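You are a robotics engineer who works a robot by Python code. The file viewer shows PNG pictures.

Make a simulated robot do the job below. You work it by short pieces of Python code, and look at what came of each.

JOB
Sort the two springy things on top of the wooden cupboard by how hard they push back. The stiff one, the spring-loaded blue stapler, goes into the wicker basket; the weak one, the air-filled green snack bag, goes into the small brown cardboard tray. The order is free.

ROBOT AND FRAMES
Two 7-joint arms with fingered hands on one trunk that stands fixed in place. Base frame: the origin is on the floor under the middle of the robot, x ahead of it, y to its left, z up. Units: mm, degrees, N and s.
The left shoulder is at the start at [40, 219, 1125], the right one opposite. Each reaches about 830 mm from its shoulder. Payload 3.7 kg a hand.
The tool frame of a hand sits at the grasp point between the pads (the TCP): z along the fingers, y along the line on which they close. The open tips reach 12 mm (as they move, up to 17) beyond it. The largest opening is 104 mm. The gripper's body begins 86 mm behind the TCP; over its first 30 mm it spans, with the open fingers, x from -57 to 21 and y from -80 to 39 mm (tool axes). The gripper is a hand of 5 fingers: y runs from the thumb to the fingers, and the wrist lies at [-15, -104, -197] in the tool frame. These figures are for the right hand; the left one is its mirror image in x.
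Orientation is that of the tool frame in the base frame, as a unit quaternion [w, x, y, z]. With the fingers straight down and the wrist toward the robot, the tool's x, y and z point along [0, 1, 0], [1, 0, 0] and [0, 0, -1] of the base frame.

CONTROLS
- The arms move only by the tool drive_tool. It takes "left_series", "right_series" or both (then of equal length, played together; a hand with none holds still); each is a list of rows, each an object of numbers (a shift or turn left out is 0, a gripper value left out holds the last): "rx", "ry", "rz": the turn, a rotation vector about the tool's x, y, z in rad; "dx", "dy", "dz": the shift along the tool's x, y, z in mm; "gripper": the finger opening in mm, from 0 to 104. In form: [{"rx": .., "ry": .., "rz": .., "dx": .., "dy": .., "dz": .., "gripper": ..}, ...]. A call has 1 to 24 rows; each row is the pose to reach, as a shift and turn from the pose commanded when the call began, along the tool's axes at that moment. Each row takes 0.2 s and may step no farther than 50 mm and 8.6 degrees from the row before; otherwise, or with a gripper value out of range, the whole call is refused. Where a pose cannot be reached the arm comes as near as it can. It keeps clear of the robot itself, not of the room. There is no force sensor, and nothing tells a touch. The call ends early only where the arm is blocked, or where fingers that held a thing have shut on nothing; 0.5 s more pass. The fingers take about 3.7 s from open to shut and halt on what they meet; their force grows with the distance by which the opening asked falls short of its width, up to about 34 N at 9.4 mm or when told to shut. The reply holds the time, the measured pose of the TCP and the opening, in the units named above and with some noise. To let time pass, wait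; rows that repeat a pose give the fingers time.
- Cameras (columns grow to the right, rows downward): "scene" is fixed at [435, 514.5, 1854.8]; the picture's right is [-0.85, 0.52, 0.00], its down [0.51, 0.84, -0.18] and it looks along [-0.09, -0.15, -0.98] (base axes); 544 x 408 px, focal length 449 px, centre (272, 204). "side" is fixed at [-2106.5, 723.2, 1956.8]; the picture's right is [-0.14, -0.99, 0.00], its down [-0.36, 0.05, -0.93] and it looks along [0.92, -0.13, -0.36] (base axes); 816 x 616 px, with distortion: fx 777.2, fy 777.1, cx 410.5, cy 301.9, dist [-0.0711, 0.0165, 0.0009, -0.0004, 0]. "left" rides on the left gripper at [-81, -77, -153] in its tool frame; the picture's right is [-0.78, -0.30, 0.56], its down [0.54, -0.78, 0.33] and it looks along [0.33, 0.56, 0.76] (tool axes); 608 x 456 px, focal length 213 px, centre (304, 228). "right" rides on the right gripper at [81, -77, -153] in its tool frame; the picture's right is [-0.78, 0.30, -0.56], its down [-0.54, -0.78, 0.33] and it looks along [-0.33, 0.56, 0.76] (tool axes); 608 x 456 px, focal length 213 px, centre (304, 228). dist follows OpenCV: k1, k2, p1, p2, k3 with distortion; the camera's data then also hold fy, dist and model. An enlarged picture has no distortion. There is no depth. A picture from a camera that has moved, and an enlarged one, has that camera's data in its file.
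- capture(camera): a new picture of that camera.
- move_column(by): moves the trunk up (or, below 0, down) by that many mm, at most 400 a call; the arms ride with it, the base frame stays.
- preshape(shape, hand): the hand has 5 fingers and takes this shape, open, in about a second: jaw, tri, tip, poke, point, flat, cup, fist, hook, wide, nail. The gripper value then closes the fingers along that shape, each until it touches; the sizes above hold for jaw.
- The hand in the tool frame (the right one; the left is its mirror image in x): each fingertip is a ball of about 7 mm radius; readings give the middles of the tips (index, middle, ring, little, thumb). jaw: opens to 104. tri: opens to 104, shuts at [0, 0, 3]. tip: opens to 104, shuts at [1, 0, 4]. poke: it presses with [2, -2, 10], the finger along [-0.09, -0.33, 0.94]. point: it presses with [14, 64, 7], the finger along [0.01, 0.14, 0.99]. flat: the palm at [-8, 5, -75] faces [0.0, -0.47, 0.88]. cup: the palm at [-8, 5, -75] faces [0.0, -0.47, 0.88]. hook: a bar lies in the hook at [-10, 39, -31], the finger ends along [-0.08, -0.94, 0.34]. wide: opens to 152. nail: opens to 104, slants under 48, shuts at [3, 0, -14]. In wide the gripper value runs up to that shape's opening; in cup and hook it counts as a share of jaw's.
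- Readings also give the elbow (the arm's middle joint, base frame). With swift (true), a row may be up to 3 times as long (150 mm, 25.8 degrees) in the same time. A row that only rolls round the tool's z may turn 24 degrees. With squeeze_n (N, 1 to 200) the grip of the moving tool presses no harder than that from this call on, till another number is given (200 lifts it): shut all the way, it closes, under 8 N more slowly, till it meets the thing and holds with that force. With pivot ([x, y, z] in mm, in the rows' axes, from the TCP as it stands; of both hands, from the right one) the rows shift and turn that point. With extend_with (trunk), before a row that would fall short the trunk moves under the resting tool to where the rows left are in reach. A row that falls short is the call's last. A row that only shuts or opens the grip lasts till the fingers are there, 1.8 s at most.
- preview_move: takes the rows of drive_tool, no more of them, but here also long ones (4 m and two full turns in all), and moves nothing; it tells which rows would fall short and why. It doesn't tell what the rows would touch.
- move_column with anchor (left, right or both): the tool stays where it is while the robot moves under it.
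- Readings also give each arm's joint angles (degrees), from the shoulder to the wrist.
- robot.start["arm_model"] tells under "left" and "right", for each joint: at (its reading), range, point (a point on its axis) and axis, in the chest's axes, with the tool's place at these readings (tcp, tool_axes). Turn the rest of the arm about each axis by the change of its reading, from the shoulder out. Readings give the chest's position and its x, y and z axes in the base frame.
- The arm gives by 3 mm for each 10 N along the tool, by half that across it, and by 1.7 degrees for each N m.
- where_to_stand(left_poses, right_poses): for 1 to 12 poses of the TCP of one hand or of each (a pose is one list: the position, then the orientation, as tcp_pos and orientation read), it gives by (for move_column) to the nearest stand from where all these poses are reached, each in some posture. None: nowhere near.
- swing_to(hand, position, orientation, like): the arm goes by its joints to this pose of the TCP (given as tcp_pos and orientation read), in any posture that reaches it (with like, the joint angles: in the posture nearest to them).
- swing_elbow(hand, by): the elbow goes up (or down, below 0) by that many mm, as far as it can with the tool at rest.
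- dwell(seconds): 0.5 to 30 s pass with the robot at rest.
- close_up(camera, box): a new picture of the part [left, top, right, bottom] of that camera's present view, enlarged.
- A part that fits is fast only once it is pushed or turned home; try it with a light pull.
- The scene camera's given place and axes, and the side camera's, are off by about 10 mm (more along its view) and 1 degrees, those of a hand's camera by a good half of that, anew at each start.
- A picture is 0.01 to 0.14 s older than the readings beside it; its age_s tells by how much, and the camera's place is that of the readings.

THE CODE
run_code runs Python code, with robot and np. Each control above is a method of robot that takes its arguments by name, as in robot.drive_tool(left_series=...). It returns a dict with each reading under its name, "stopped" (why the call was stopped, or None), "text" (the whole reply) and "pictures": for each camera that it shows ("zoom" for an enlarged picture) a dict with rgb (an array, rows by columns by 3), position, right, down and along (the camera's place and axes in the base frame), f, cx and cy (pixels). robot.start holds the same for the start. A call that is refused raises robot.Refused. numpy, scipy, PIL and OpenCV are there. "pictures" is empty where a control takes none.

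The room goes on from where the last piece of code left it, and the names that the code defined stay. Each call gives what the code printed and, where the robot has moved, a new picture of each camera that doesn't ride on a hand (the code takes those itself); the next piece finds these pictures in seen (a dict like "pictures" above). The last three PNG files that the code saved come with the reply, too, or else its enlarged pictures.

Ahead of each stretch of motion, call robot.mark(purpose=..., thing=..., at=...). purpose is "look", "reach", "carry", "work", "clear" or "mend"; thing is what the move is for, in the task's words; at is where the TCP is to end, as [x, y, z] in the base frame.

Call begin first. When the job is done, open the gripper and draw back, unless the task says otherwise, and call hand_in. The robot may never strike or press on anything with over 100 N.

Request:
begin()

```text
The code runs in /workdir/runs/start0.
clock: 0.0
left_tcp_pos: [322.4, 471.4, 1164.6]
left_orientation: [0.001, 0.707, 0.707, -0.001]
left_opening: 104.0
left_shape: jaw
left_fingertips: [[-6.4, 58.2, 2.6], [10.7, 58.5, 3.7], [28.3, 59.8, -0.2], [44.0, 57.1, -18.9], [0.6, -59.3, 2.5]]
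left_joint angles: [61.2, 99.2, -15.6, 106.5, 100.5, -96.0, 13.9]
left_elbow: [10.4, 533.7, 1164.7]
right_tcp_pos: [354.4, 67.3, 1121.5]
right_orientation: [0.0, 0.707, 0.707, 0.0]
right_opening: 103.8
right_shape: jaw
right_fingertips: [[5.6, 58.4, 3.0], [-11.5, 59.1, 4.7], [-27.8, 59.1, 0.5], [-42.1, 56.4, -19.1], [0.2, -59.2, 2.1]]
right_joint angles: [140.8, 7.5, -97.3, 107.8, -78.5, 80.7, -81.4]
right_elbow: [244.2, -243.1, 1368.7]
trunk travel left (down, up): [-362.0, 110.0]
chest position: [1.2, 2.8, 1124.5]
chest axes: [[1.0, 0.0004, -0.0004], [-0.0004, 1.0, -0.0024], [0.0004, 0.0024, 1.0]]
at 0 s; pictures: scene, side
```

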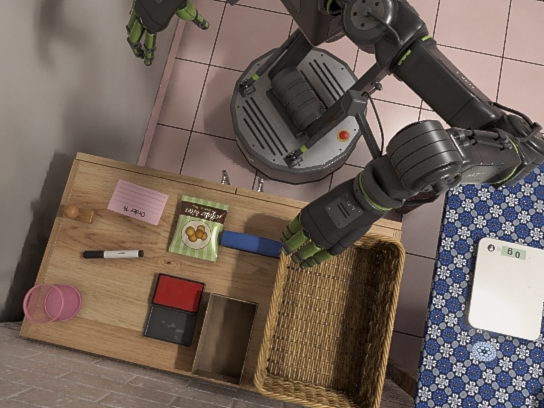

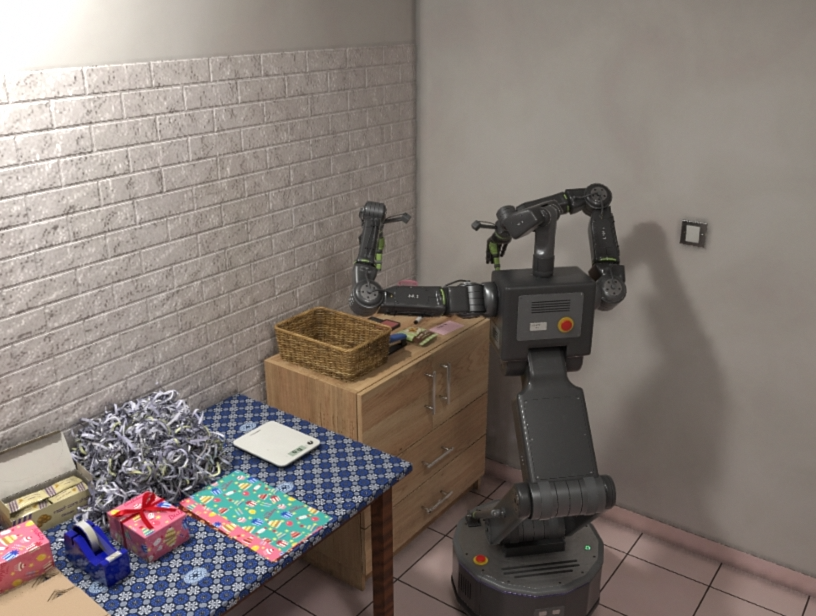

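```python
from PIL import Image
import json
print(robot.start.keys())
print(robot.start['arm_model'])
for k,v in robot.start['pictures'].items():
    print(k,{a:b for a,b in v.items() if a!='rgb'})
def save(p,name,scale=1):
    im=Image.fromarray(np.asarray(p['rgb']).astype(np.uint8))
    if scale!=1: im=im.resize((int(im.width*scale),int(im.height*scale)),Image.LANCZOS)
    im.save(name)
z1=robot.close_up(camera='scene',box=[140,170,330,312])['pictures']['zoom']
print({a:b for a,b in z1.items() if a!='rgb'}, z1['rgb'].shape)
save(z1,'z1.png')
L0=robot.capture(camera='left')['pictures']['left']
R0=robot.capture(camera='right')['pictures']['right']
save(L0,'L0.png',2);save(R0,'R0.png',2)
print({a:b for a,b in L0.items() if a!='rgb'})
print({a:b for a,b in R0.items() if a!='rgb'})
```

```text
dict_keys(['stopped', 'text', 'clock', 'left_tcp_pos', 'left_orientation', 'left_opening', 'left_shape', 'left_fingertips', 'left_joint angles', 'left_elbow', 'right_tcp_pos', 'right_orientation', 'right_opening', 'right_shape', 'right_fingertips', 'right_joint angles', 'right_elbow', 'trunk travel left (down, up)', 'chest position', 'chest axes', 'pictures', 'arm_model'])
{'left': {'at': [61.21, 99.22, -15.6, 106.51, 100.55, -96.03, 13.93], 'range': [[-66.0, 170.0], [-23.0, 147.0], [-147.0, 147.0], [2.0, 144.0], [-164.0, 164.0], [-115.0, 115.0], [-172.0, 172.0]], 'point': [[39.6, 147.9, 1.0], [39.6, 216.5, 1.1], [26.2, 310.4, 8.7], [9.0, 530.3, 40.6], [76.5, 526.9, 108.5], [217.4, 479.0, 240.8], [250.5, 479.2, 196.9]], 'axis': [[0.0, -1.0, -0.0024], [0.4813, -0.0021, 0.8766], [0.1404, -0.9869, -0.0794], [0.7039, 0.1559, -0.6929], [-0.7074, 0.2407, -0.6645], [-0.191, -0.9703, -0.1482], [-0.6024, -0.0034, 0.7982]], 'slides': [False, False, False, False, False, False, False], 'tcp': [322.0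, 464.8, 43.6], 'tool_axes': [[-0.0012, 1.0, 0.0033], [1.0, 0.0012, 0.0007], [0.0007, 0.0033, -1.0]]}, 'right': {'at': [140.77, 7.45, -97.27, 107.78, -78.52, 80.72, -81.43], 'range': [[-66.0, 170.0], [-23.0, 147.0], [-147.0, 147.0], [2.0, 144.0], [-164.0, 164.0], [-115.0, 115.0], [-172.0, 172.0]], 'point': [[39.6, -153.3, 0.2], [39.6, -221.8, 0.1], [99.2, -234.3, 73.2], [242.0, -243.9, 244.1], [253.1, -148.9, 238.9], [249.0, 45.6, 196.4], [282.1, 45.8, 152.5]], 'axis': [[0.0, -1.0, -0.0024], [0.7749, 0.0015, -0.6321], [0.6268, -0.1316, 0.768], [-0.7583, 0.1239, 0.64], [-0.0206, 0.9767, -0.2135], [-0.7894, -0.147, -0.596], [0.6021, 0.0034, -0.7984]], 'slides': [False, False, False, False, False, False, False], 'tcp': [353.5, 61.4, -0.8], 'tool_axes': [[-0.0004, 1.0, 0.0039], [1.0, 0.0004, 0.0004], [0.0004, 0.0039, -1.0]]}}
scene {'position': array([ 435. ,  514.5, 1854.8]), 'right': array([-0.8533,  0.5214,  0.    ]), 'down': array([ 0.5128,  0.8392, -0.181 ]), 'along': array([-0.0944, -0.1544, -0.9835]), 'f': 449.4, 'cx': 272.0, 'cy': 204.0, 'age_s': 0.046}
right {'position': array([ 276.5,  148.5, 1275.6]), 'right': array([ 0.2967, -0.7767,  0.5555]), 'down': array([-0.7768, -0.5347, -0.3326]), 'along': array([ 0.5554, -0.3329, -0.762 ]), 'f': 212.9, 'cx': 304.0, 'cy': 228.0, 'age_s': 0.049}
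left {'position': array([ 246.1,  389.6, 1316.6]), 'right': array([-0.2952, -0.777 , -0.5559]), 'down': array([-0.7777,  0.5335, -0.3325]), 'along': array([ 0.5549,  0.3342, -0.7618]), 'f': 212.9, 'cx': 304.0, 'cy': 228.0, 'age_s': 0.042}
side {'position': array([-2106.5,   723.2,  1956.8]), 'right': array([-0.1438, -0.9896,  0.    ]), 'down': array([-0.3576,  0.0519, -0.9324]), 'along': array([ 0.9228, -0.134 , -0.3613]), 'f': 777.2, 'cx': 410.5, 'cy': 301.9, 'fy': 777.1, 'dist': array([-0.0711,  0.0165,  0.0009, -0.0004,  0.    ]), 'model': 'radial', 'age_s': 0.038}
{'position': array([ 435. ,  514.5, 1854.8]), 'right': array([-0.8533,  0.5214,  0.    ]), 'down': array([ 0.5128,  0.8392, -0.181 ]), 'along': array([-0.0944, -0.1544, -0.9835]), 'f': 1286.6, 'cx': 377.9, 'cy': 98.1, 'age_s': 0.046} (408, 544, 3)
{'position': array([ 246.1,  389.6, 1316.6]), 'right': array([-0.2952, -0.777 , -0.5559]), 'down': array([-0.7777,  0.5335, -0.3325]), 'along': array([ 0.5549,  0.3342, -0.7618]), 'f': 212.9, 'cx': 304.0, 'cy': 228.0, 'age_s': 0.042}
{'position': array([ 276.5,  148.5, 1275.6]), 'right': array([ 0.2967, -0.7767,  0.5555]), 'down': array([-0.7768, -0.5347, -0.3326]), 'along': array([ 0.5554, -0.3329, -0.762 ]), 'f': 212.9, 'cx': 304.0, 'cy': 228.0, 'age_s': 0.049}
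at 0 s; pictures: z1.png, L0.png, R0.png
```

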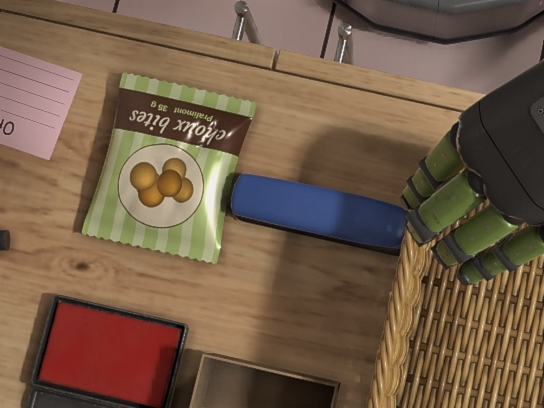

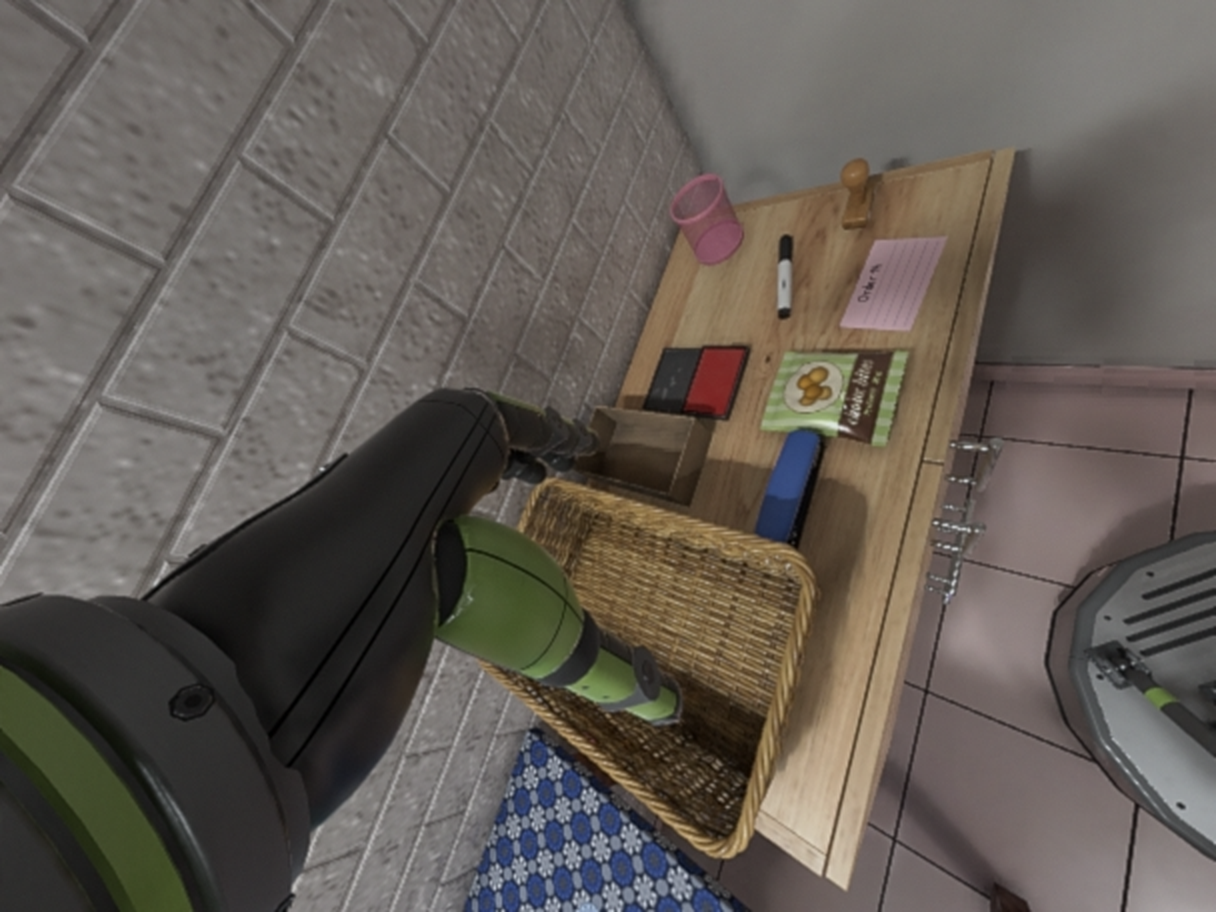

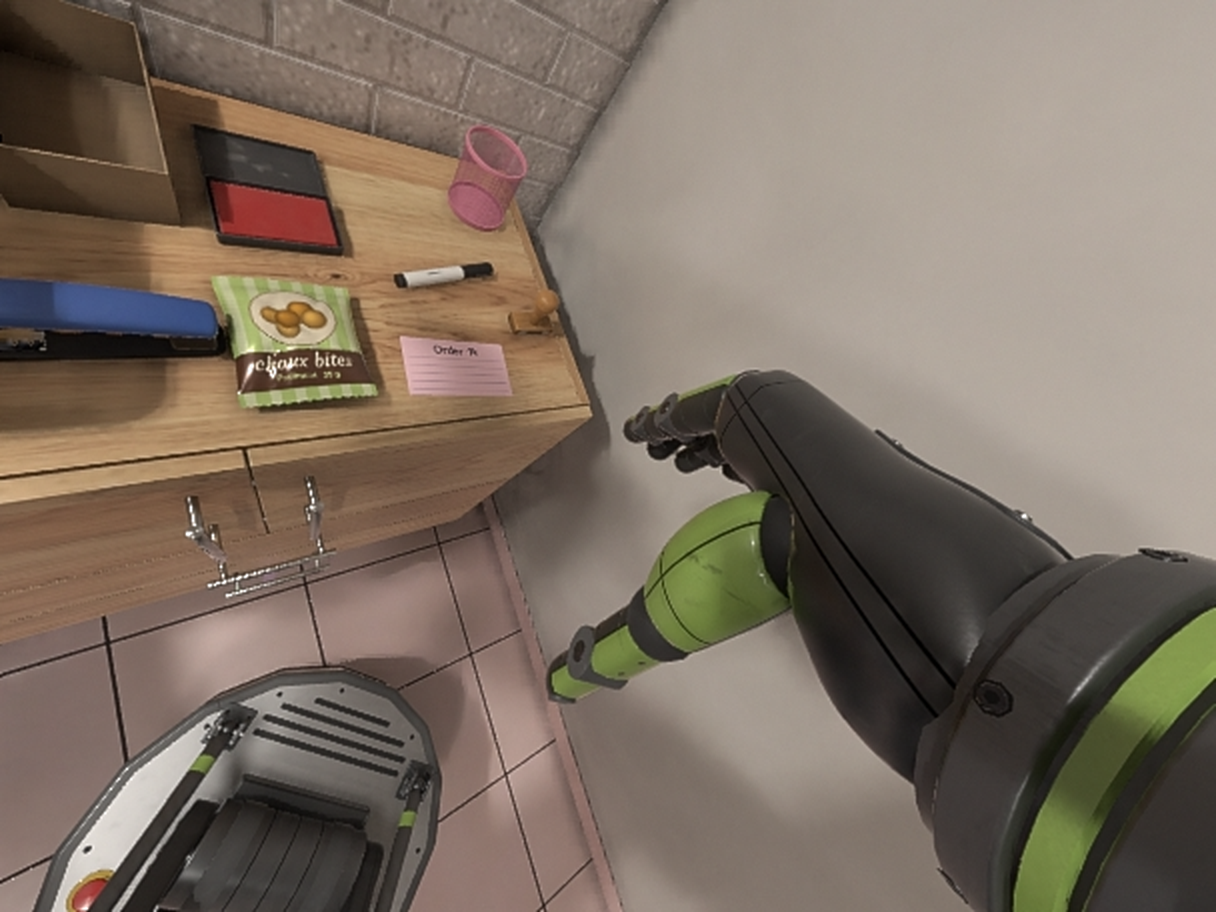

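```python
import cv2
S0=robot.start['pictures']['scene']; D0=robot.start['pictures']['side']
def ray(p,u,v):
    if 'dist' in p and p.get('dist') is not None:
        K=np.array([[p['f'],0,p['cx']],[0,p.get('fy',p['f']),p['cy']],[0,0,1]])
        x,y=cv2.undistortPoints(np.array([[[u,v]]],float),K,np.array(p['dist']))[0,0]
    else:
        x=(u-p['cx'])/p['f'];y=(v-p['cy'])/p['f']
    d=np.array(p['along'])+x*np.array(p['right'])+y*np.array(p['down'])
    return np.array(p['position'],float),d/np.linalg.norm(d)
def onz(p,u,v,z):
    o,d=ray(p,u,v); return o+d*(z-o[2])/d[2]
def tri(*obs):
    A=np.zeros((3,3));b=np.zeros(3);rs=[]
    for p,u,v in obs:
        o,d=ray(p,u,v);M=np.eye(3)-np.outer(d,d);A+=M;b+=M@o;rs.append((o,M))
    X=np.linalg.solve(A,b)
    return X.round(1),[round(float(np.linalg.norm(M@(X-o))),1) for o,M in rs]
def proj(p,X):
    d=np.array(X,float)-p['position'];z=d@p['along']
    x,y=d@p['right']/z,d@p['down']/z
    if 'dist' in p and p.get('dist') is not None:
        k1,k2,p1,p2,k3=p['dist'];r2=x*x+y*y;s=1+k1*r2+k2*r2*r2
        x,y=x*s+2*p1*x*y+p2*(r2+2*x*x),y*s+p1*(r2+2*y*y)+2*p2*x*y
    return np.array([p['cx']+p['f']*x,p['cy']+p['f']*y])
zL=robot.close_up(camera='left',box=[330,150,490,290])['pictures']['zoom']
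zR=robot.close_up(camera='right',box=[0,80,200,230])['pictures']['zoom']
zD=robot.close_up(camera='side',box=[340,285,480,390])['pictures']['zoom']
save(zL,'zL.png',2);save(zR,'zR.png',2);save(zD,'zD.png',1.5)
for z in (zL,zR,zD): print({a:b for a,b in z.items() if a!='rgb'},z['rgb'].shape)
```

```text
{'position': array([ 246.1,  389.6, 1316.6]), 'right': array([-0.2952, -0.777 , -0.5559]), 'down': array([-0.7777,  0.5335, -0.3325]), 'along': array([ 0.5549,  0.3342, -0.7618]), 'f': 693.3, 'cx': -41.3, 'cy': 254.1, 'age_s': 0.042} (456, 608, 3)
{'position': array([ 276.5,  148.5, 1275.6]), 'right': array([ 0.2967, -0.7767,  0.5555]), 'down': array([-0.7768, -0.5347, -0.3326]), 'along': array([ 0.5554, -0.3329, -0.762 ]), 'f': 647.1, 'cx': 924.2, 'cy': 449.9, 'age_s': 0.049} (456, 608, 3)
{'position': array([-2106.5,   723.2,  1956.8]), 'right': array([-0.1438, -0.9896,  0.    ]), 'down': array([-0.3576,  0.0519, -0.9324]), 'along': array([ 0.9228, -0.134 , -0.3613]), 'f': 4523.4, 'cx': 410.6, 'cy': 98.6, 'age_s': 0.038} (612, 816, 3)
at 0 s; pictures: zL.png, zR.png, zD.png
```

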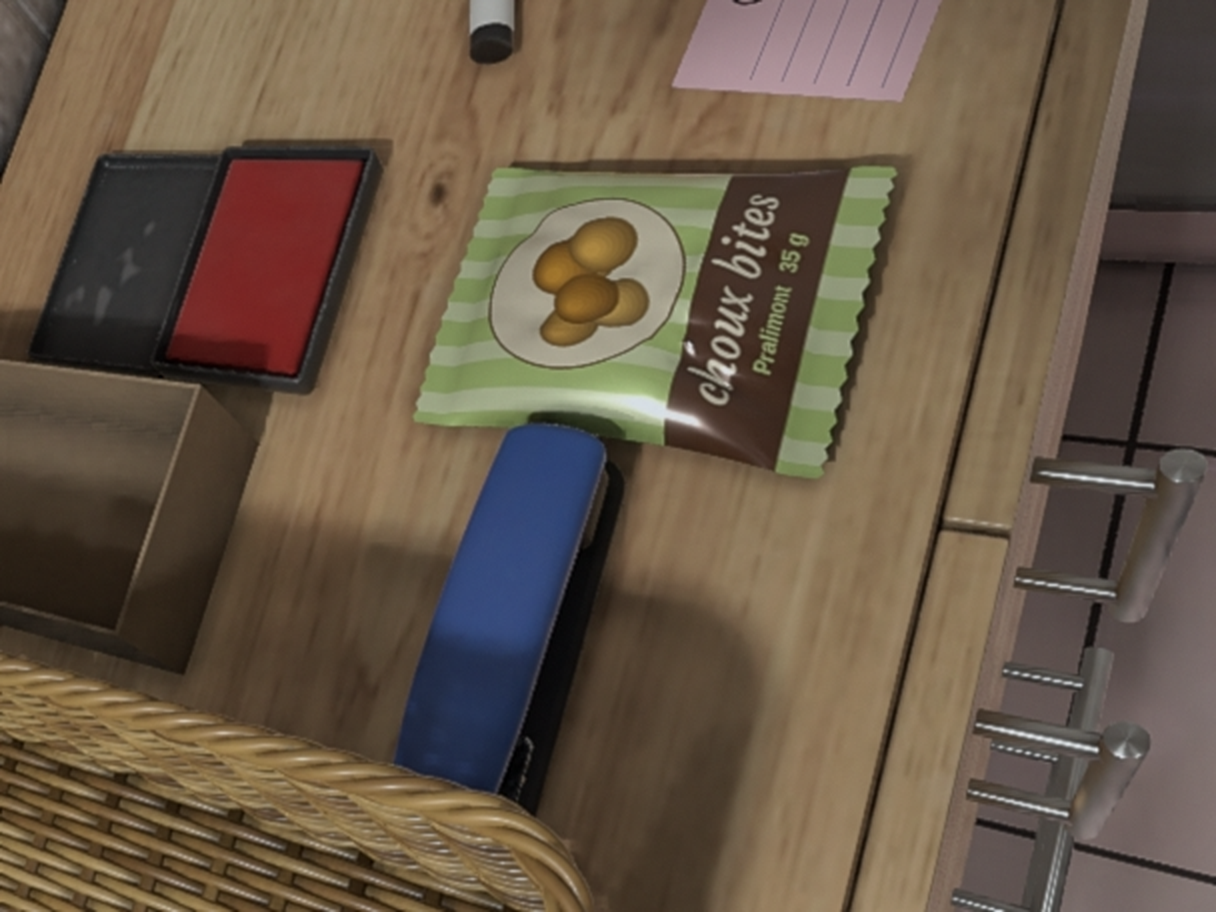

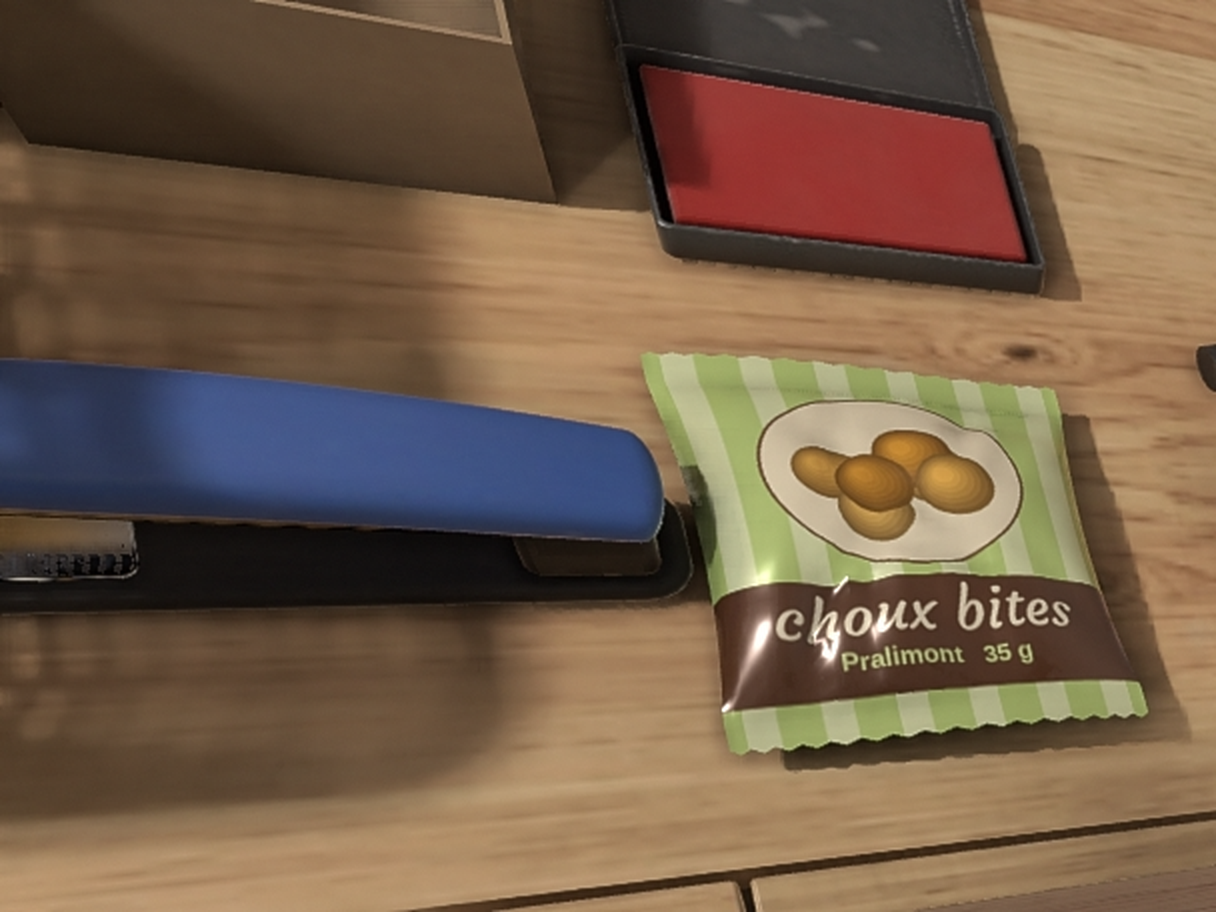

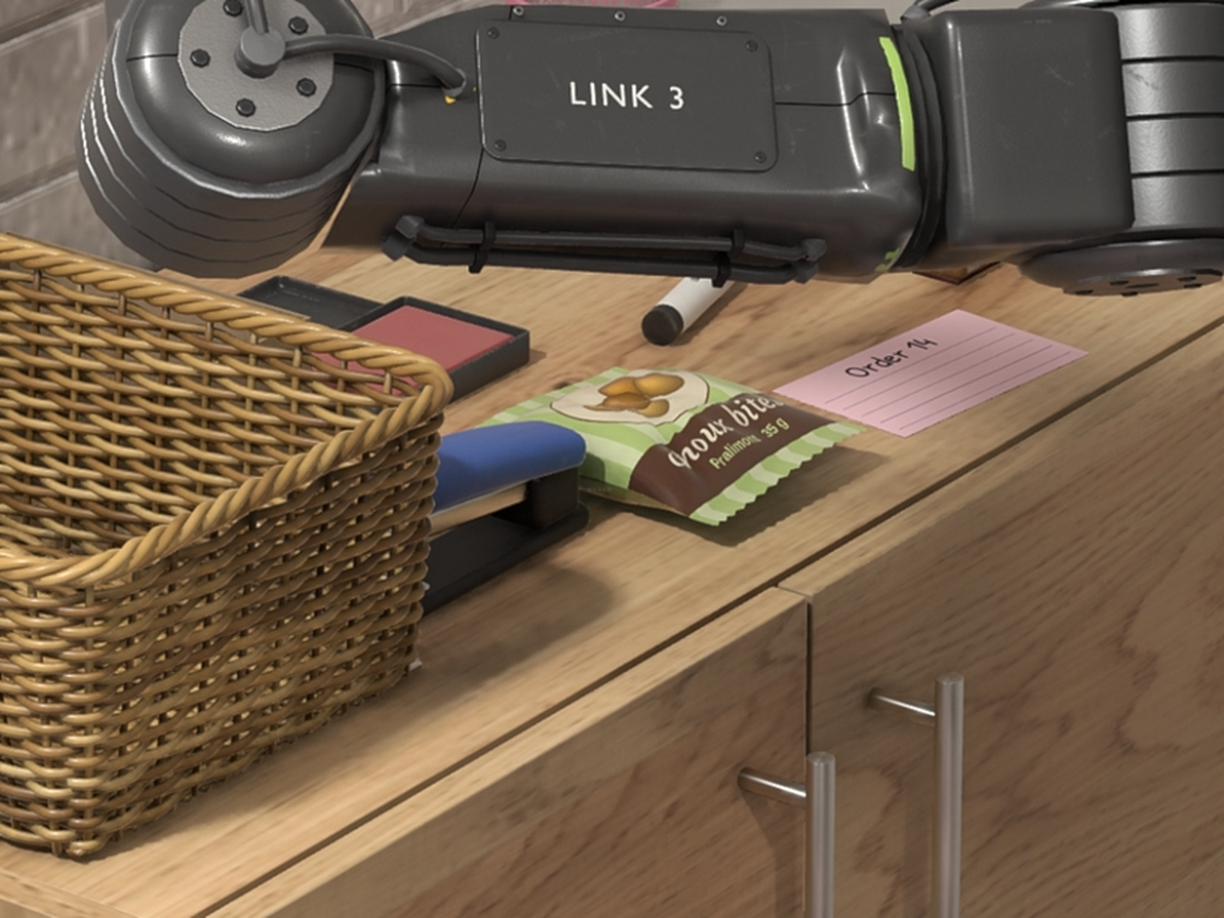

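```python
z2=robot.close_up(camera='scene',box=[130,250,330,400])['pictures']['zoom']
z3=robot.close_up(camera='scene',box=[60,140,420,408])['pictures']['zoom']
zR2=robot.close_up(camera='right',box=[0,0,300,225])['pictures']['zoom']
save(z2,'z2.png',2);save(z3,'z3.png',2);save(zR2,'zR2.png',2)
```

```text
at 0 s; pictures: z2.png, z3.png, zR2.png
```

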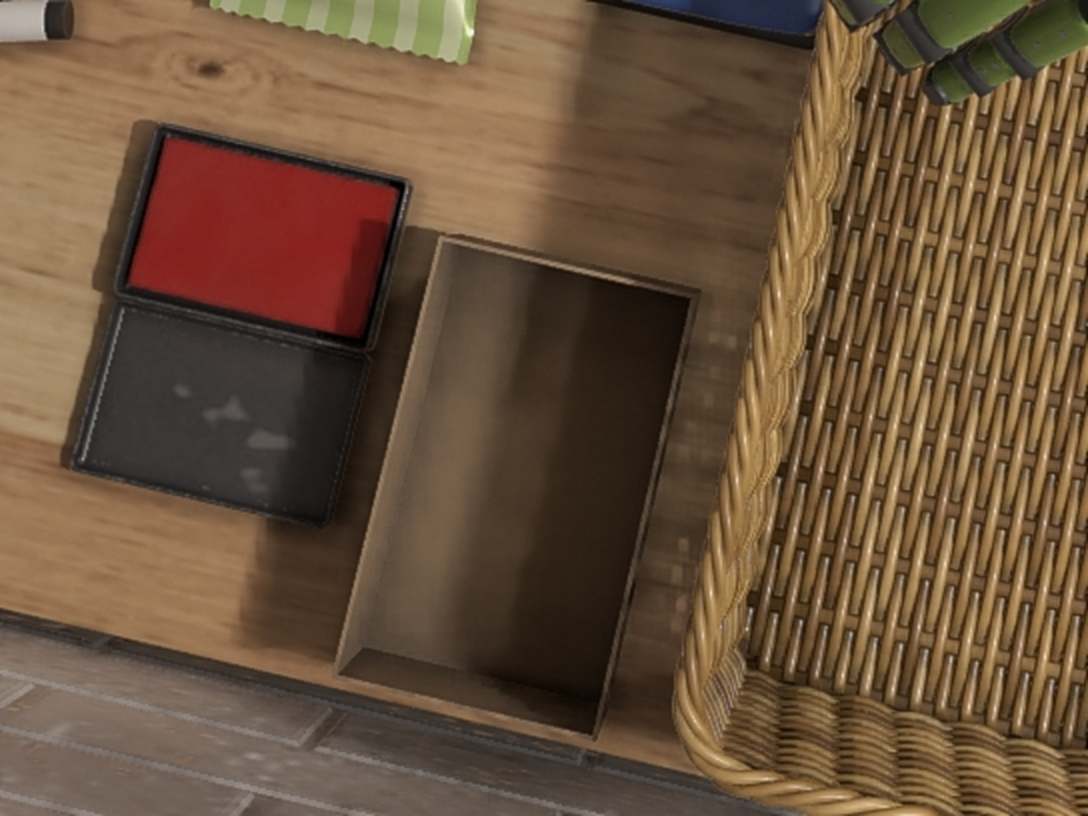

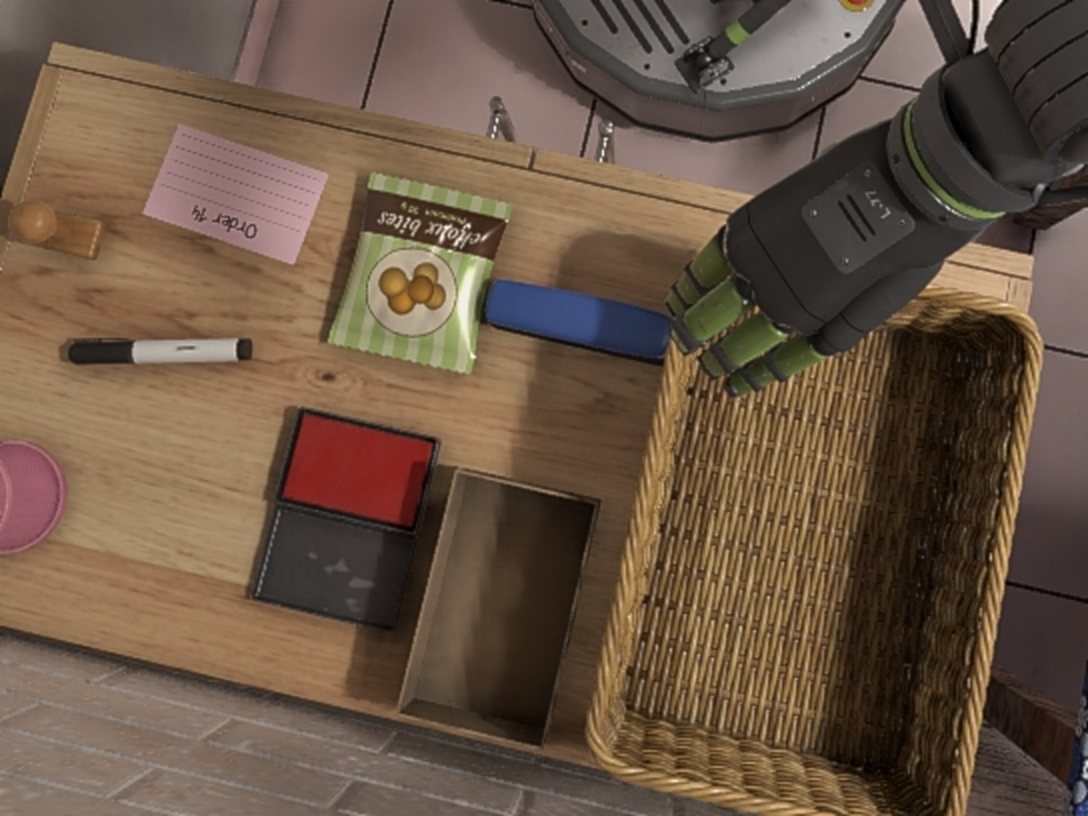

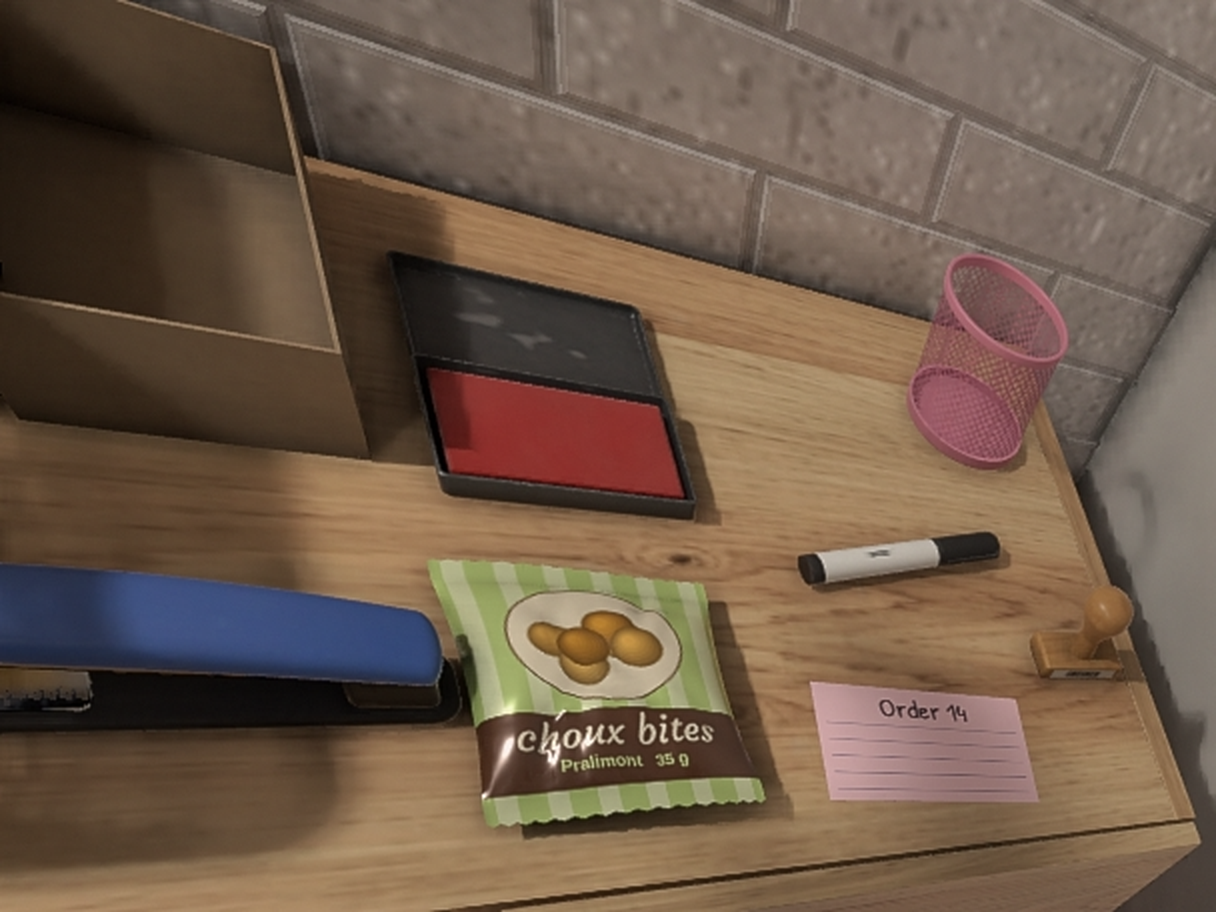

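```python
zL2=robot.close_up(camera='left',box=[240,160,440,310])['pictures']['zoom']
zD2=robot.close_up(camera='side',box=[255,270,505,430])['pictures']['zoom']
save(zL2,'zL2.png',2);save(zD2,'zD2.png',1.5);save(z1,'z1.png',2)
```

```text
at 0 s; pictures: zL2.png, zD2.png, z1.png
```

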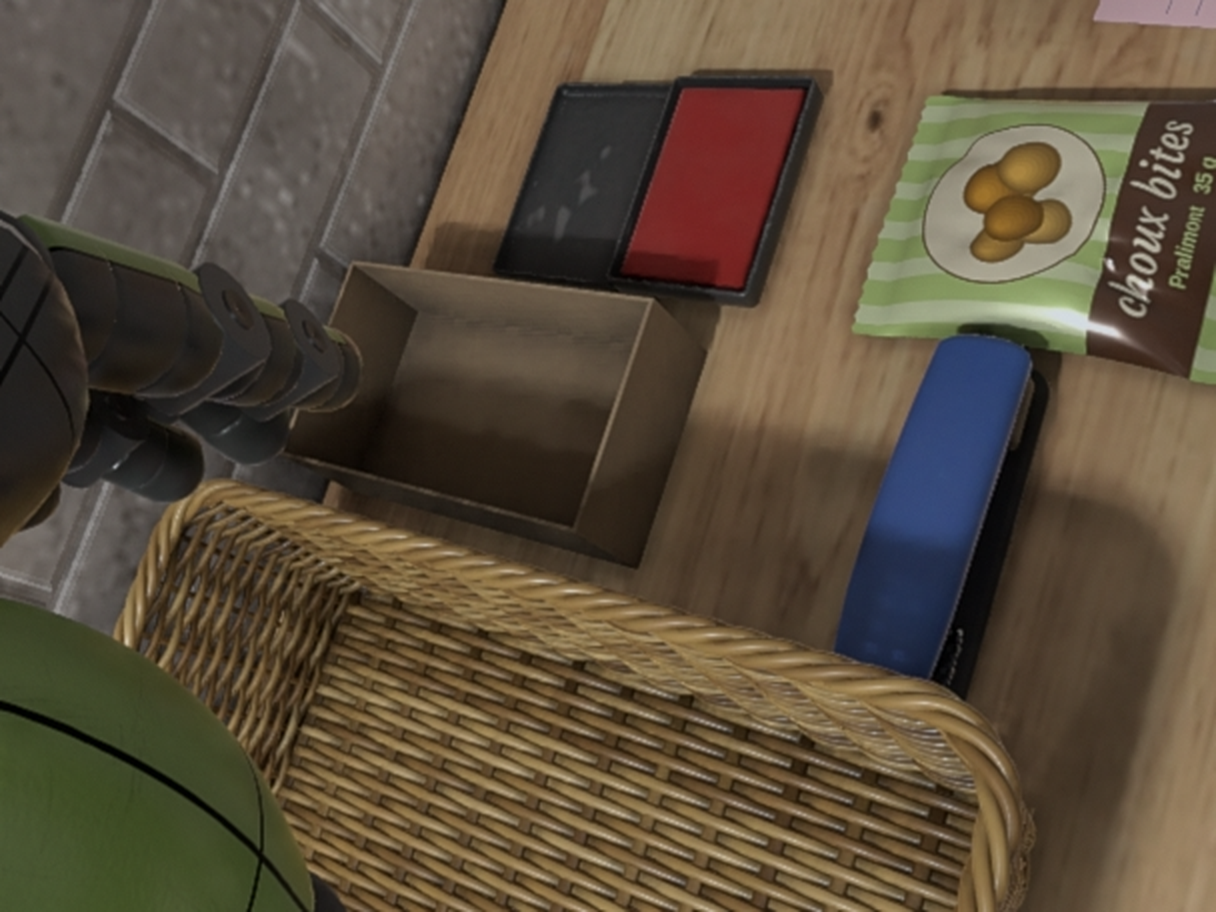

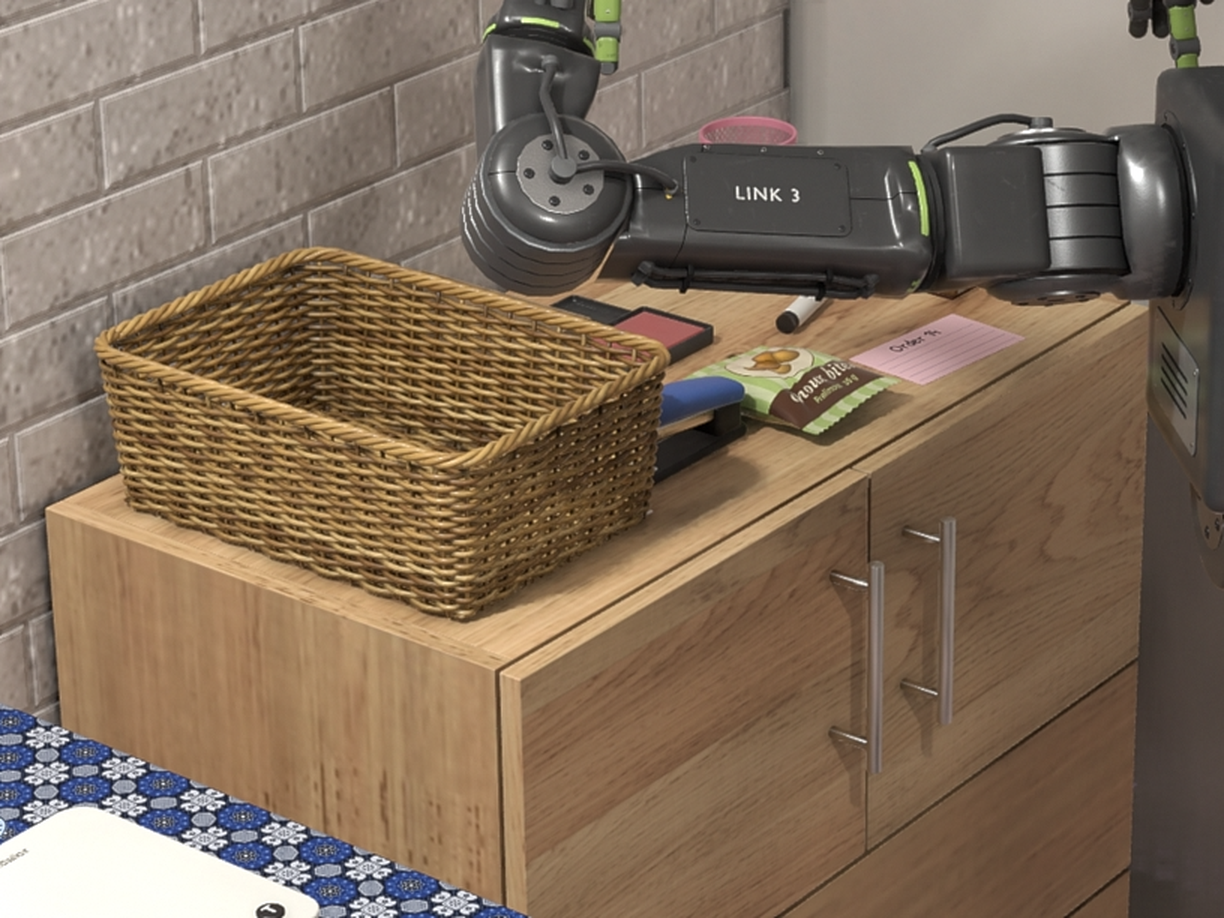

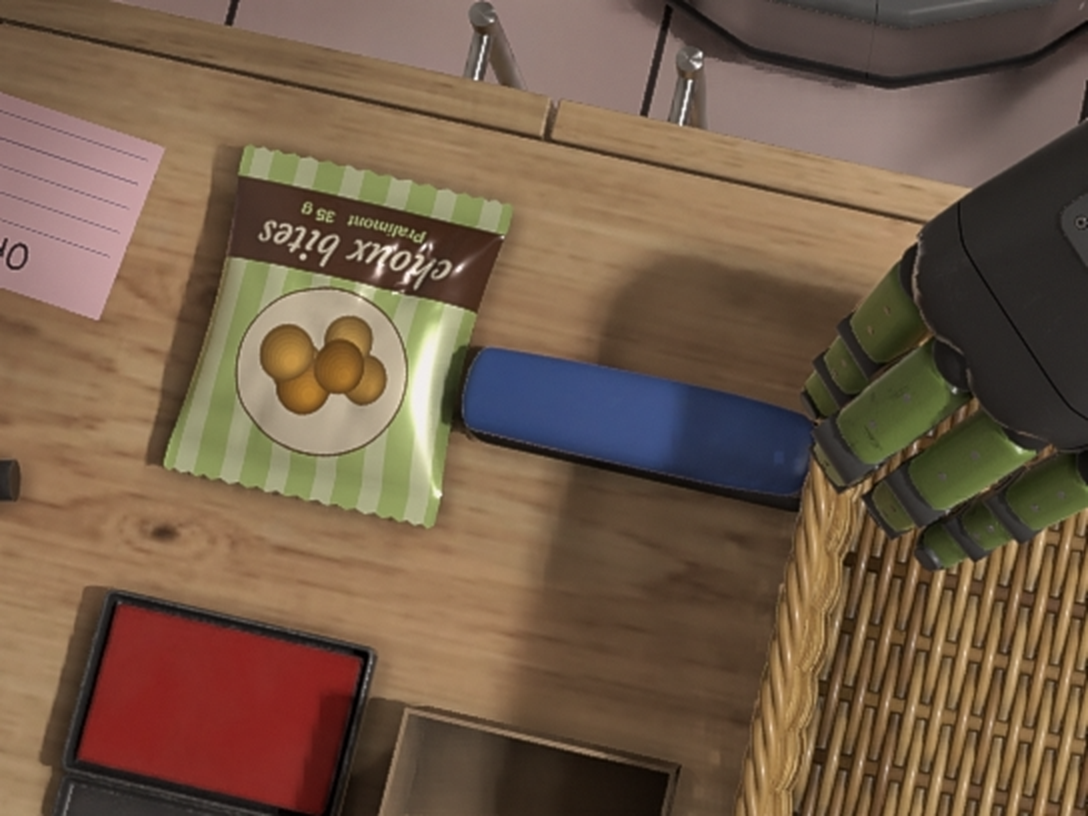

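```python
from scipy.optimize import least_squares
from scipy.spatial.transform import Rotation as Rot
np.set_printoptions(suppress=True,precision=2,linewidth=160)
V={'z1':(z1,2,'S'),'z2':(z2,2,'S'),'z3':(z3,2,'S'),'zL':(zL,2,'L'),'zL2':(zL2,2,'L'),'L0':(L0,2,'L'),'zR':(zR,2,'R'),'zR2':(zR2,2,'R'),'R0':(R0,2,'R'),'zD':(zD,1.5,'D'),'zD2':(zD2,1.5,'D')}
P={
'bagFR':dict(z1=(245,146),zL=(896,168),zR=(1147,714),zD=(866,430)),
'bagFL':dict(z1=(513,204),zL=(822,475),zR=(733,753),zD=(715,525)),
'bagBL':dict(z1=(434,527),zL=(415,420),zR=(641,353)),
'bagBR':dict(z1=(165,467),zL=(494,168),zR=(1057,389)),
'bagTop':dict(z1=(339,366),zL=(586,298),zR=(874,482)),
'knot':dict(z1=(164,532),zL=(438,192),zR=(1021,352)),
'P1':dict(z1=(165,149),zL=(901,101),zR2=(831,799),zD=(903,437)),
'P2':dict(z1=(98,320),zL=(672,87),zR2=(811,682),zD=(773,390)),
'P3':dict(z3=(179,124),L0=(947,237),zR2=(1039,801),zD=(1089,353)),
'P4':dict(z3=(142,213),L0=(876,240),zR2=(1016,698),zD=(958,309)),
'T1':dict(z2=(441,236),zL2=(651,298),zR2=(338,351)),
'T2':dict(z2=(698,291),zL2=(576,528)),
'T3':dict(z2=(335,675),zL2=(351,263),zR2=(273,47)),
'T4':dict(z2=(597,740),zL2=(284,455)),
'Tb1':dict(zL2=(706,350),zR2=(370,459)),
'Tb2':dict(zL2=(639,567),zR2=(19,418)),
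'gap':dict(z1=(547,139),zL=(944,527),zR=(742,880),zD=(778,585)),
'h1':dict(z1=(482,15),zL=(1184,465),zD=(949,680)),
'h2':dict(z1=(690,60),zL=(1128,740),zD=(820,757)),
'RP1':dict(z2=(168,136),zL=(364,161),zR=(1026,260)),
'RP2':dict(z2=(399,187),zL=(297,375),zR=(676,221)),
'RP3':dict(z2=(361,338),zL=(166,358),zR=(641,66)),
'RP4':dict(z2=(128,285),zL=(233,159),zR=(988,124)),
'CFR':dict(z3=(53,43),L0=(1016,149),zR2=(1199,842)),
'CFL':dict(z3=(1033,256),L0=(846,889),zD2=(520,680)),
}
cams=['S','L','R','D']; sig={'S':(10,1),'D':(10,1),'L':(5,.55),'R':(5,.55)}
def corr(p,c):
    q=dict(p);Rm=Rot.from_rotvec(np.radians(c[3:])).as_matrix()
    q['position']=np.array(p['position'])+c[:3]
    for k in('right','down','along'): q[k]=Rm@np.array(p[k])
    return q
names=list(P)
X0=[tri(*[(V[v][0],u[0]/V[v][1],u[1]/V[v][1]) for v,u in P[n].items()]) for n in names]
for n,x in zip(names,X0): print(n,x)
flat=['knot','P1','P2','P3','P4','Tb1','Tb2','gap']
def res(x):
    C={c:x[6*i:6*i+6] for i,c in enumerate(cams)};X=x[25:].reshape(-1,3);r=[]
    for c in cams: r+=list(C[c][:3]/sig[c][0])+list(C[c][3:]/sig[c][1])
    Q={v:corr(V[v][0],C[V[v][2]]) for v in V}
    for n,Xi in zip(names,X):
        for v,u in P[n].items(): r+=list((proj(Q[v],Xi)*V[v][1]-u)/2.0)
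        if n in flat: r.append((Xi[2]-x[24])/0.5)
    return np.array(r)
sol=least_squares(res,np.r_[np.zeros(24),900,np.array([x[0] for x in X0]).ravel()],loss='soft_l1')
C={c:sol.x[6*i:6*i+6] for i,c in enumerate(cams)};XX=dict(zip(names,sol.x[25:].reshape(-1,3)));ZT=sol.x[24]
print(C,ZT,sol.cost,len(sol.fun))
for n in names: print(n,XX[n])
cov=np.linalg.inv(sol.jac.T@sol.jac);print(np.sqrt(np.diag(cov))[24:31])
Q={v:corr(V[v][0],C[V[v][2]]) for v in V}
```

```text
bagFR (array([507.2, 226.2, 801.4]), [6.7, 3.7, 5.2, 10.1])
bagFL (array([424.9, 305.5, 798.4]), [7.4, 2.8, 5.1, 9.0])
bagBL (array([517.2, 399.4, 813.2]), [1.4, 4.1, 5.0])
bagBR (array([599.3, 320.2, 806.4]), [1.7, 4.2, 5.5])
bagTop (array([515.9, 326.4, 826.2]), [1.6, 4.3, 4.2])
knot (array([613.8, 341.4, 793.6]), [1.1, 4.1, 4.7])
P1 (array([538.4, 203.8, 783.4]), [6.2, 3.9, 6.1, 10.4])
P2 (array([598.5, 252.3, 782.7]), [5.9, 3.2, 6.6, 8.8])
P3 (array([621.1, 103.5, 783.4]), [5.5, 4.0, 6.8, 11.4])
P4 (array([681.4, 151.9, 783.1]), [5.1, 4.4, 7.5, 11.0])
T1 (array([556.8, 458.1, 857.8]), [1.4, 4.0, 4.8])
T2 (array([478.5, 530.1, 860.4]), [0.6, 0.6])
T3 (array([676.8, 580.4, 856.8]), [2.3, 4.4, 6.6])
T4 (array([600.9, 655.2, 850.7]), [0.1, 0.1])
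Tb1 (array([562.2, 460.4, 788.7]), [3.7, 3.7])
Tb2 (array([485.8, 533.6, 790. ]), [4.2, 4.2])
gap (array([397.2, 284.6, 781.5]), [6.4, 3.3, 4.9, 7.8])
h1 (array([389.1, 212. , 737.6]), [6.8, 2.8, 9.5])
h2 (array([320.9, 278.6, 739.5]), [6.9, 2.1, 8.9])
RP1 (array([640.7, 358.4, 806.4]), [1.0, 4.4, 5.2])
RP2 (array([568. , 428.3, 807.2]), [1.4, 4.7, 5.8])
RP3 (array([613.1, 473.1, 806.1]), [1.8, 4.0, 5.7])
RP4 (array([685.5, 403.1, 805.3]), [1.5, 4.0, 5.4])
CFR (array([675.3, -16.1, 782.2]), [0.6, 5.7, 5.3])
CFL (array([ 92.8, 555.9, 784.8]), [8.2, 2.2, 7.1])
{'S': array([ 2.77,  3.06, -4.75, -0.14,  0.1 , -0.59]), 'L': array([ 0.9 , -1.74,  1.13, -0.13, -0.  ,  0.05]), 'R': array([-1.68,  1.11, -1.21, -0.13,  0.44,  0.15]), 'D': array([ 0.16, -0.67,  5.11, -0.15, -0.09, -0.19])} 792.5666458100935 13.479999312048896 188
bagFR [501.27 223.94 811.12]
bagFL [420.75 302.37 808.03]
bagBL [515.59 398.72 811.45]
bagBR [596.89 319.36 805.71]
bagTop [513.65 325.88 825.64]
knot [611.4  340.52 792.63]
P1 [532.24 201.57 792.69]
P2 [591.39 249.7  792.59]
P3 [613.8  102.4  792.59]
P4 [673.05 150.27 792.56]
T1 [555.54 457.54 855.74]
T2 [480.26 529.36 858.24]
T3 [675.7  579.13 854.06]
T4 [602.66 653.52 849.88]
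Tb1 [556.27 457.35 792.59]
Tb2 [481.14 530.34 792.64]
gap [393.23 281.68 792.13]
h1 [387.54 208.97 746.43]
h2 [320.24 275.36 748.32]
RP1 [638.14 357.49 805.79]
RP2 [566.49 427.47 805.44]
RP3 [611.63 472.17 803.88]
RP4 [683.01 401.91 804.24]
CFR [668.49 -13.08 788.34]
CFL [ 96.71 551.62 792.13]
[5.73 5.2  4.63 5.61 4.83 4.46 5.45]
at 0 s; pictures: none, as the robot has not moved
```

```python
A=XX['CFL']-XX['CFR'];A[2]=0;A/=np.linalg.norm(A);B=np.array([A[1],-A[0],0]);Zv=np.array([0,0,1.])
print(A,B,np.degrees(np.arctan2(B[1],B[0])))
def ab(X): X=np.array(X);return np.array([X@A,X@B,X[2]-ZT]).round(1)
def W(a,b,h): return a*A+b*B+(h+ZT)*Zv
for n in names: print(n,ab(XX[n]))
def T(**k):
    X,e=tri(*[(Q[v],u[0]/V[v][1],u[1]/V[v][1]) for v,u in k.items()]);return ab(X),e
def H(v,u,h): return ab(onz(Q[v],u[0]/V[v][1],u[1]/V[v][1],ZT+h))
def onb(v,u,b):
    o,d=ray(Q[v],u[0]/V[v][1],u[1]/V[v][1]);return ab(o+d*(b-o@B)/(d@B))
def ona(v,u,a):
    o,d=ray(Q[v],u[0]/V[v][1],u[1]/V[v][1]);return ab(o+d*(a-o@A)/(d@A))
for c,v in (('S','z1'),('L','zL'),('R','zR'),('D','zD')): print(c,ab(Q[v]['position']))
print('base near bottom edge',H('zR',(0,613),0),H('zR',(400,606),0),H('zR',(660,600),0),H('zL',(537,812),0),H('zL',(622,490),0),H('zD',(425,614),0),H('zD',(585,528),0))
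print('top outline h45',[H('z1',u,45) for u in [(485,349),(463,395),(470,428),(650,377),(640,467),(812,415),(800,495)]])
print('far base edge',[H('z1',u,5) for u in [(475,439),(640,478),(797,511)]])
print('basket rim near-left',T(z3=(1022,315),L0=(728,850),zD2=(462,462)))
print('basket rim far-right',T(z3=(606,760),zL2=(207,490),zD2=(315,255)))
print('basket rim near-right',T(zL2=(975,735),zD2=(660,355)))
```

```text
[-0.71  0.7   0.  ] [0.7  0.71 0.  ] 45.35668703393712
bagFR [-199.3  511.6   18.6]
bagFL [-86.9 510.8  15.5]
bagBL [-86.7 646.   18.9]
bagBR [-200.3  646.6   13.1]
bagTop [-136.5  592.8   33.1]
knot [-195.7  671.9    0.1]
P1 [-237.1  517.4    0.1]
P2 [-245.3  593.2    0. ]
P3 [-364.8  504.2    0. ]
P4 [-373.3  579.9   -0. ]
T1 [-73.8 715.9  63.2]
T2 [ 30.3 714.1  65.7]
T3 [-73.8 886.9  61.5]
T4 [ 30.4 888.5  57.3]
Tb1 [-74.4 716.3   0. ]
Tb2 [ 30.3 715.4   0.1]
gap [-81.9 476.7  -0.4]
h1 [-128.9  421.   -46.1]
h2 [-34.4 420.9 -44.3]
RP1 [-202.8  702.8   13.2]
RP2 [-102.7  702.2   12.9]
RP3 [-103.4  765.7   11.3]
RP4 [-203.5  765.9   11.7]
CFR [-484.8  460.4   -4.2]
CFL [318.8 460.4  -0.4]
S [  52.2  675.9 1057.5]
L [ 96.8 449.5 525.2]
R [-90.4 299.6 481.8]
D [2006.4 -966.  1169.3]
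base near bottom edge [ 46.  571.5   0. ] [-22.5 570.9   0. ] [-77.8 570.9   0. ] [ 44.3 570.6   0. ] [-77.1 571.9   0. ] [ 27.2 574.7  -0. ] [-79.8 572.8  -0. ]
top outline h45 [array([-80.1, 574.5,  45. ]), array([-84.2, 594.2,  45. ]), array([-78.4, 606.2,  45. ]), array([-13.8, 571.1,  45. ]), array([ -9.6, 606.5,  45. ]), array([ 51.9, 571.8,  45. ]), array([ 54. , 603.5,  45. ])]
far base edge [array([-80.5, 607.4,   5. ]), array([-11.1, 608.1,   5. ]), array([ 54.3, 607.2,   5. ])]
basket rim near-left (array([289.6, 530. , 127.7]), [3.4, 3.1, 1.3])
basket rim far-right (array([ 67.2, 868.3, 121.5]), [7.1, 4.8, 2.8])
basket rim near-right (array([ 66.7, 537.8, 124.5]), [0.4, 0.4])
at 0 s; pictures: none, as the robot has not moved
```

```python
print('cover lower edge',[onb('zR',u,572.5) for u in [(0,514),(300,525),(620,542)]],[onb('zD',u,574.5) for u in [(435,512),(575,465)]])
print('cover top silhouette',[onb('zR',u,602) for u in [(0,358),(150,366),(300,383),(600,424)]],[onb('zD',u,604) for u in [(445,435),(530,421)]])
print('hinge block bottom',[onb('zR',u,576) for u in [(540,576),(650,574)]],'anvil',[onb('zR',u,577) for u in [(0,582),(130,578)]])
print('rim outer',[H('z3',u,124) for u in [(665,360),(640,470),(590,710),(1043,350),(965,800),(940,286),(990,294),(700,800)]])
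print('rim inner',[H('z3',u,124) for u in [(660,470),(610,715),(1024,350),(947,800),(940,303),(700,782)]])
print('floor',[H('z3',u,6) for u in [(668,480),(625,705),(860,768),(935,500),(900,335)]])
zh=robot.close_up(camera='scene',box=[260,190,380,280])['pictures']['zoom'];save(zh,'zh.png',2)
zh2=robot.close_up(camera='scene',box=[110,0,230,90])['pictures']['zoom'];save(zh2,'zh2.png',2)
zh3=robot.close_up(camera='side',box=[340,170,560,335])['pictures']['zoom'];save(zh3,'zh3.png',1.5)
```

```text
cover lower edge [array([ 31.8, 572.5,  43.5]), array([-13.3, 572.5,  39.3]), array([-72.7, 572.5,  30.9])] [array([ 20.3, 574.5,  43. ]), array([-75. , 574.5,  30. ])]
cover top silhouette [array([ 23.9, 602. ,  61. ]), array([  2.2, 602. ,  60.9]), array([-20.7, 602. ,  57.1]), array([-74.6, 602. ,  44.9])] [array([-24.9, 604. ,  53.5]), array([-83.2, 604. ,  39.6])]
hinge block bottom [array([-52.7, 576. ,   6.5]), array([-77. , 576. ,   6.8])] anvil [array([ 43.8, 577. ,   5.5]), array([ 23.2, 577. ,   6.6])]
rim outer [array([ 54.9, 610.9, 124. ]), array([ 54.3, 686.7, 124. ]), array([ 56.1, 843.9, 124. ]), array([306.1, 547.6, 124. ]), array([304.9, 844.8, 124. ]), array([229.4, 519.7, 124. ]), array([264. , 517.6, 124. ]), array([137.9, 882.2, 124. ])]
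rim inner [array([ 67.5, 683.7, 124. ]), array([ 69.5, 844.1, 124. ]), array([293.4, 550.5, 124. ]), array([293.5, 847.3, 124. ]), array([231.5, 531.3, 124. ]), array([135.5, 871.5, 124. ])]
floor [array([ 76.9, 690.7,   6. ]), array([ 80.9, 856.1,   6. ]), array([258.1, 861.3,   6. ]), array([277.2, 661. ,   6. ]), array([228.4, 544.2,   6. ])]
at 0 s; pictures: zh.png, zh2.png, zh3.png
```

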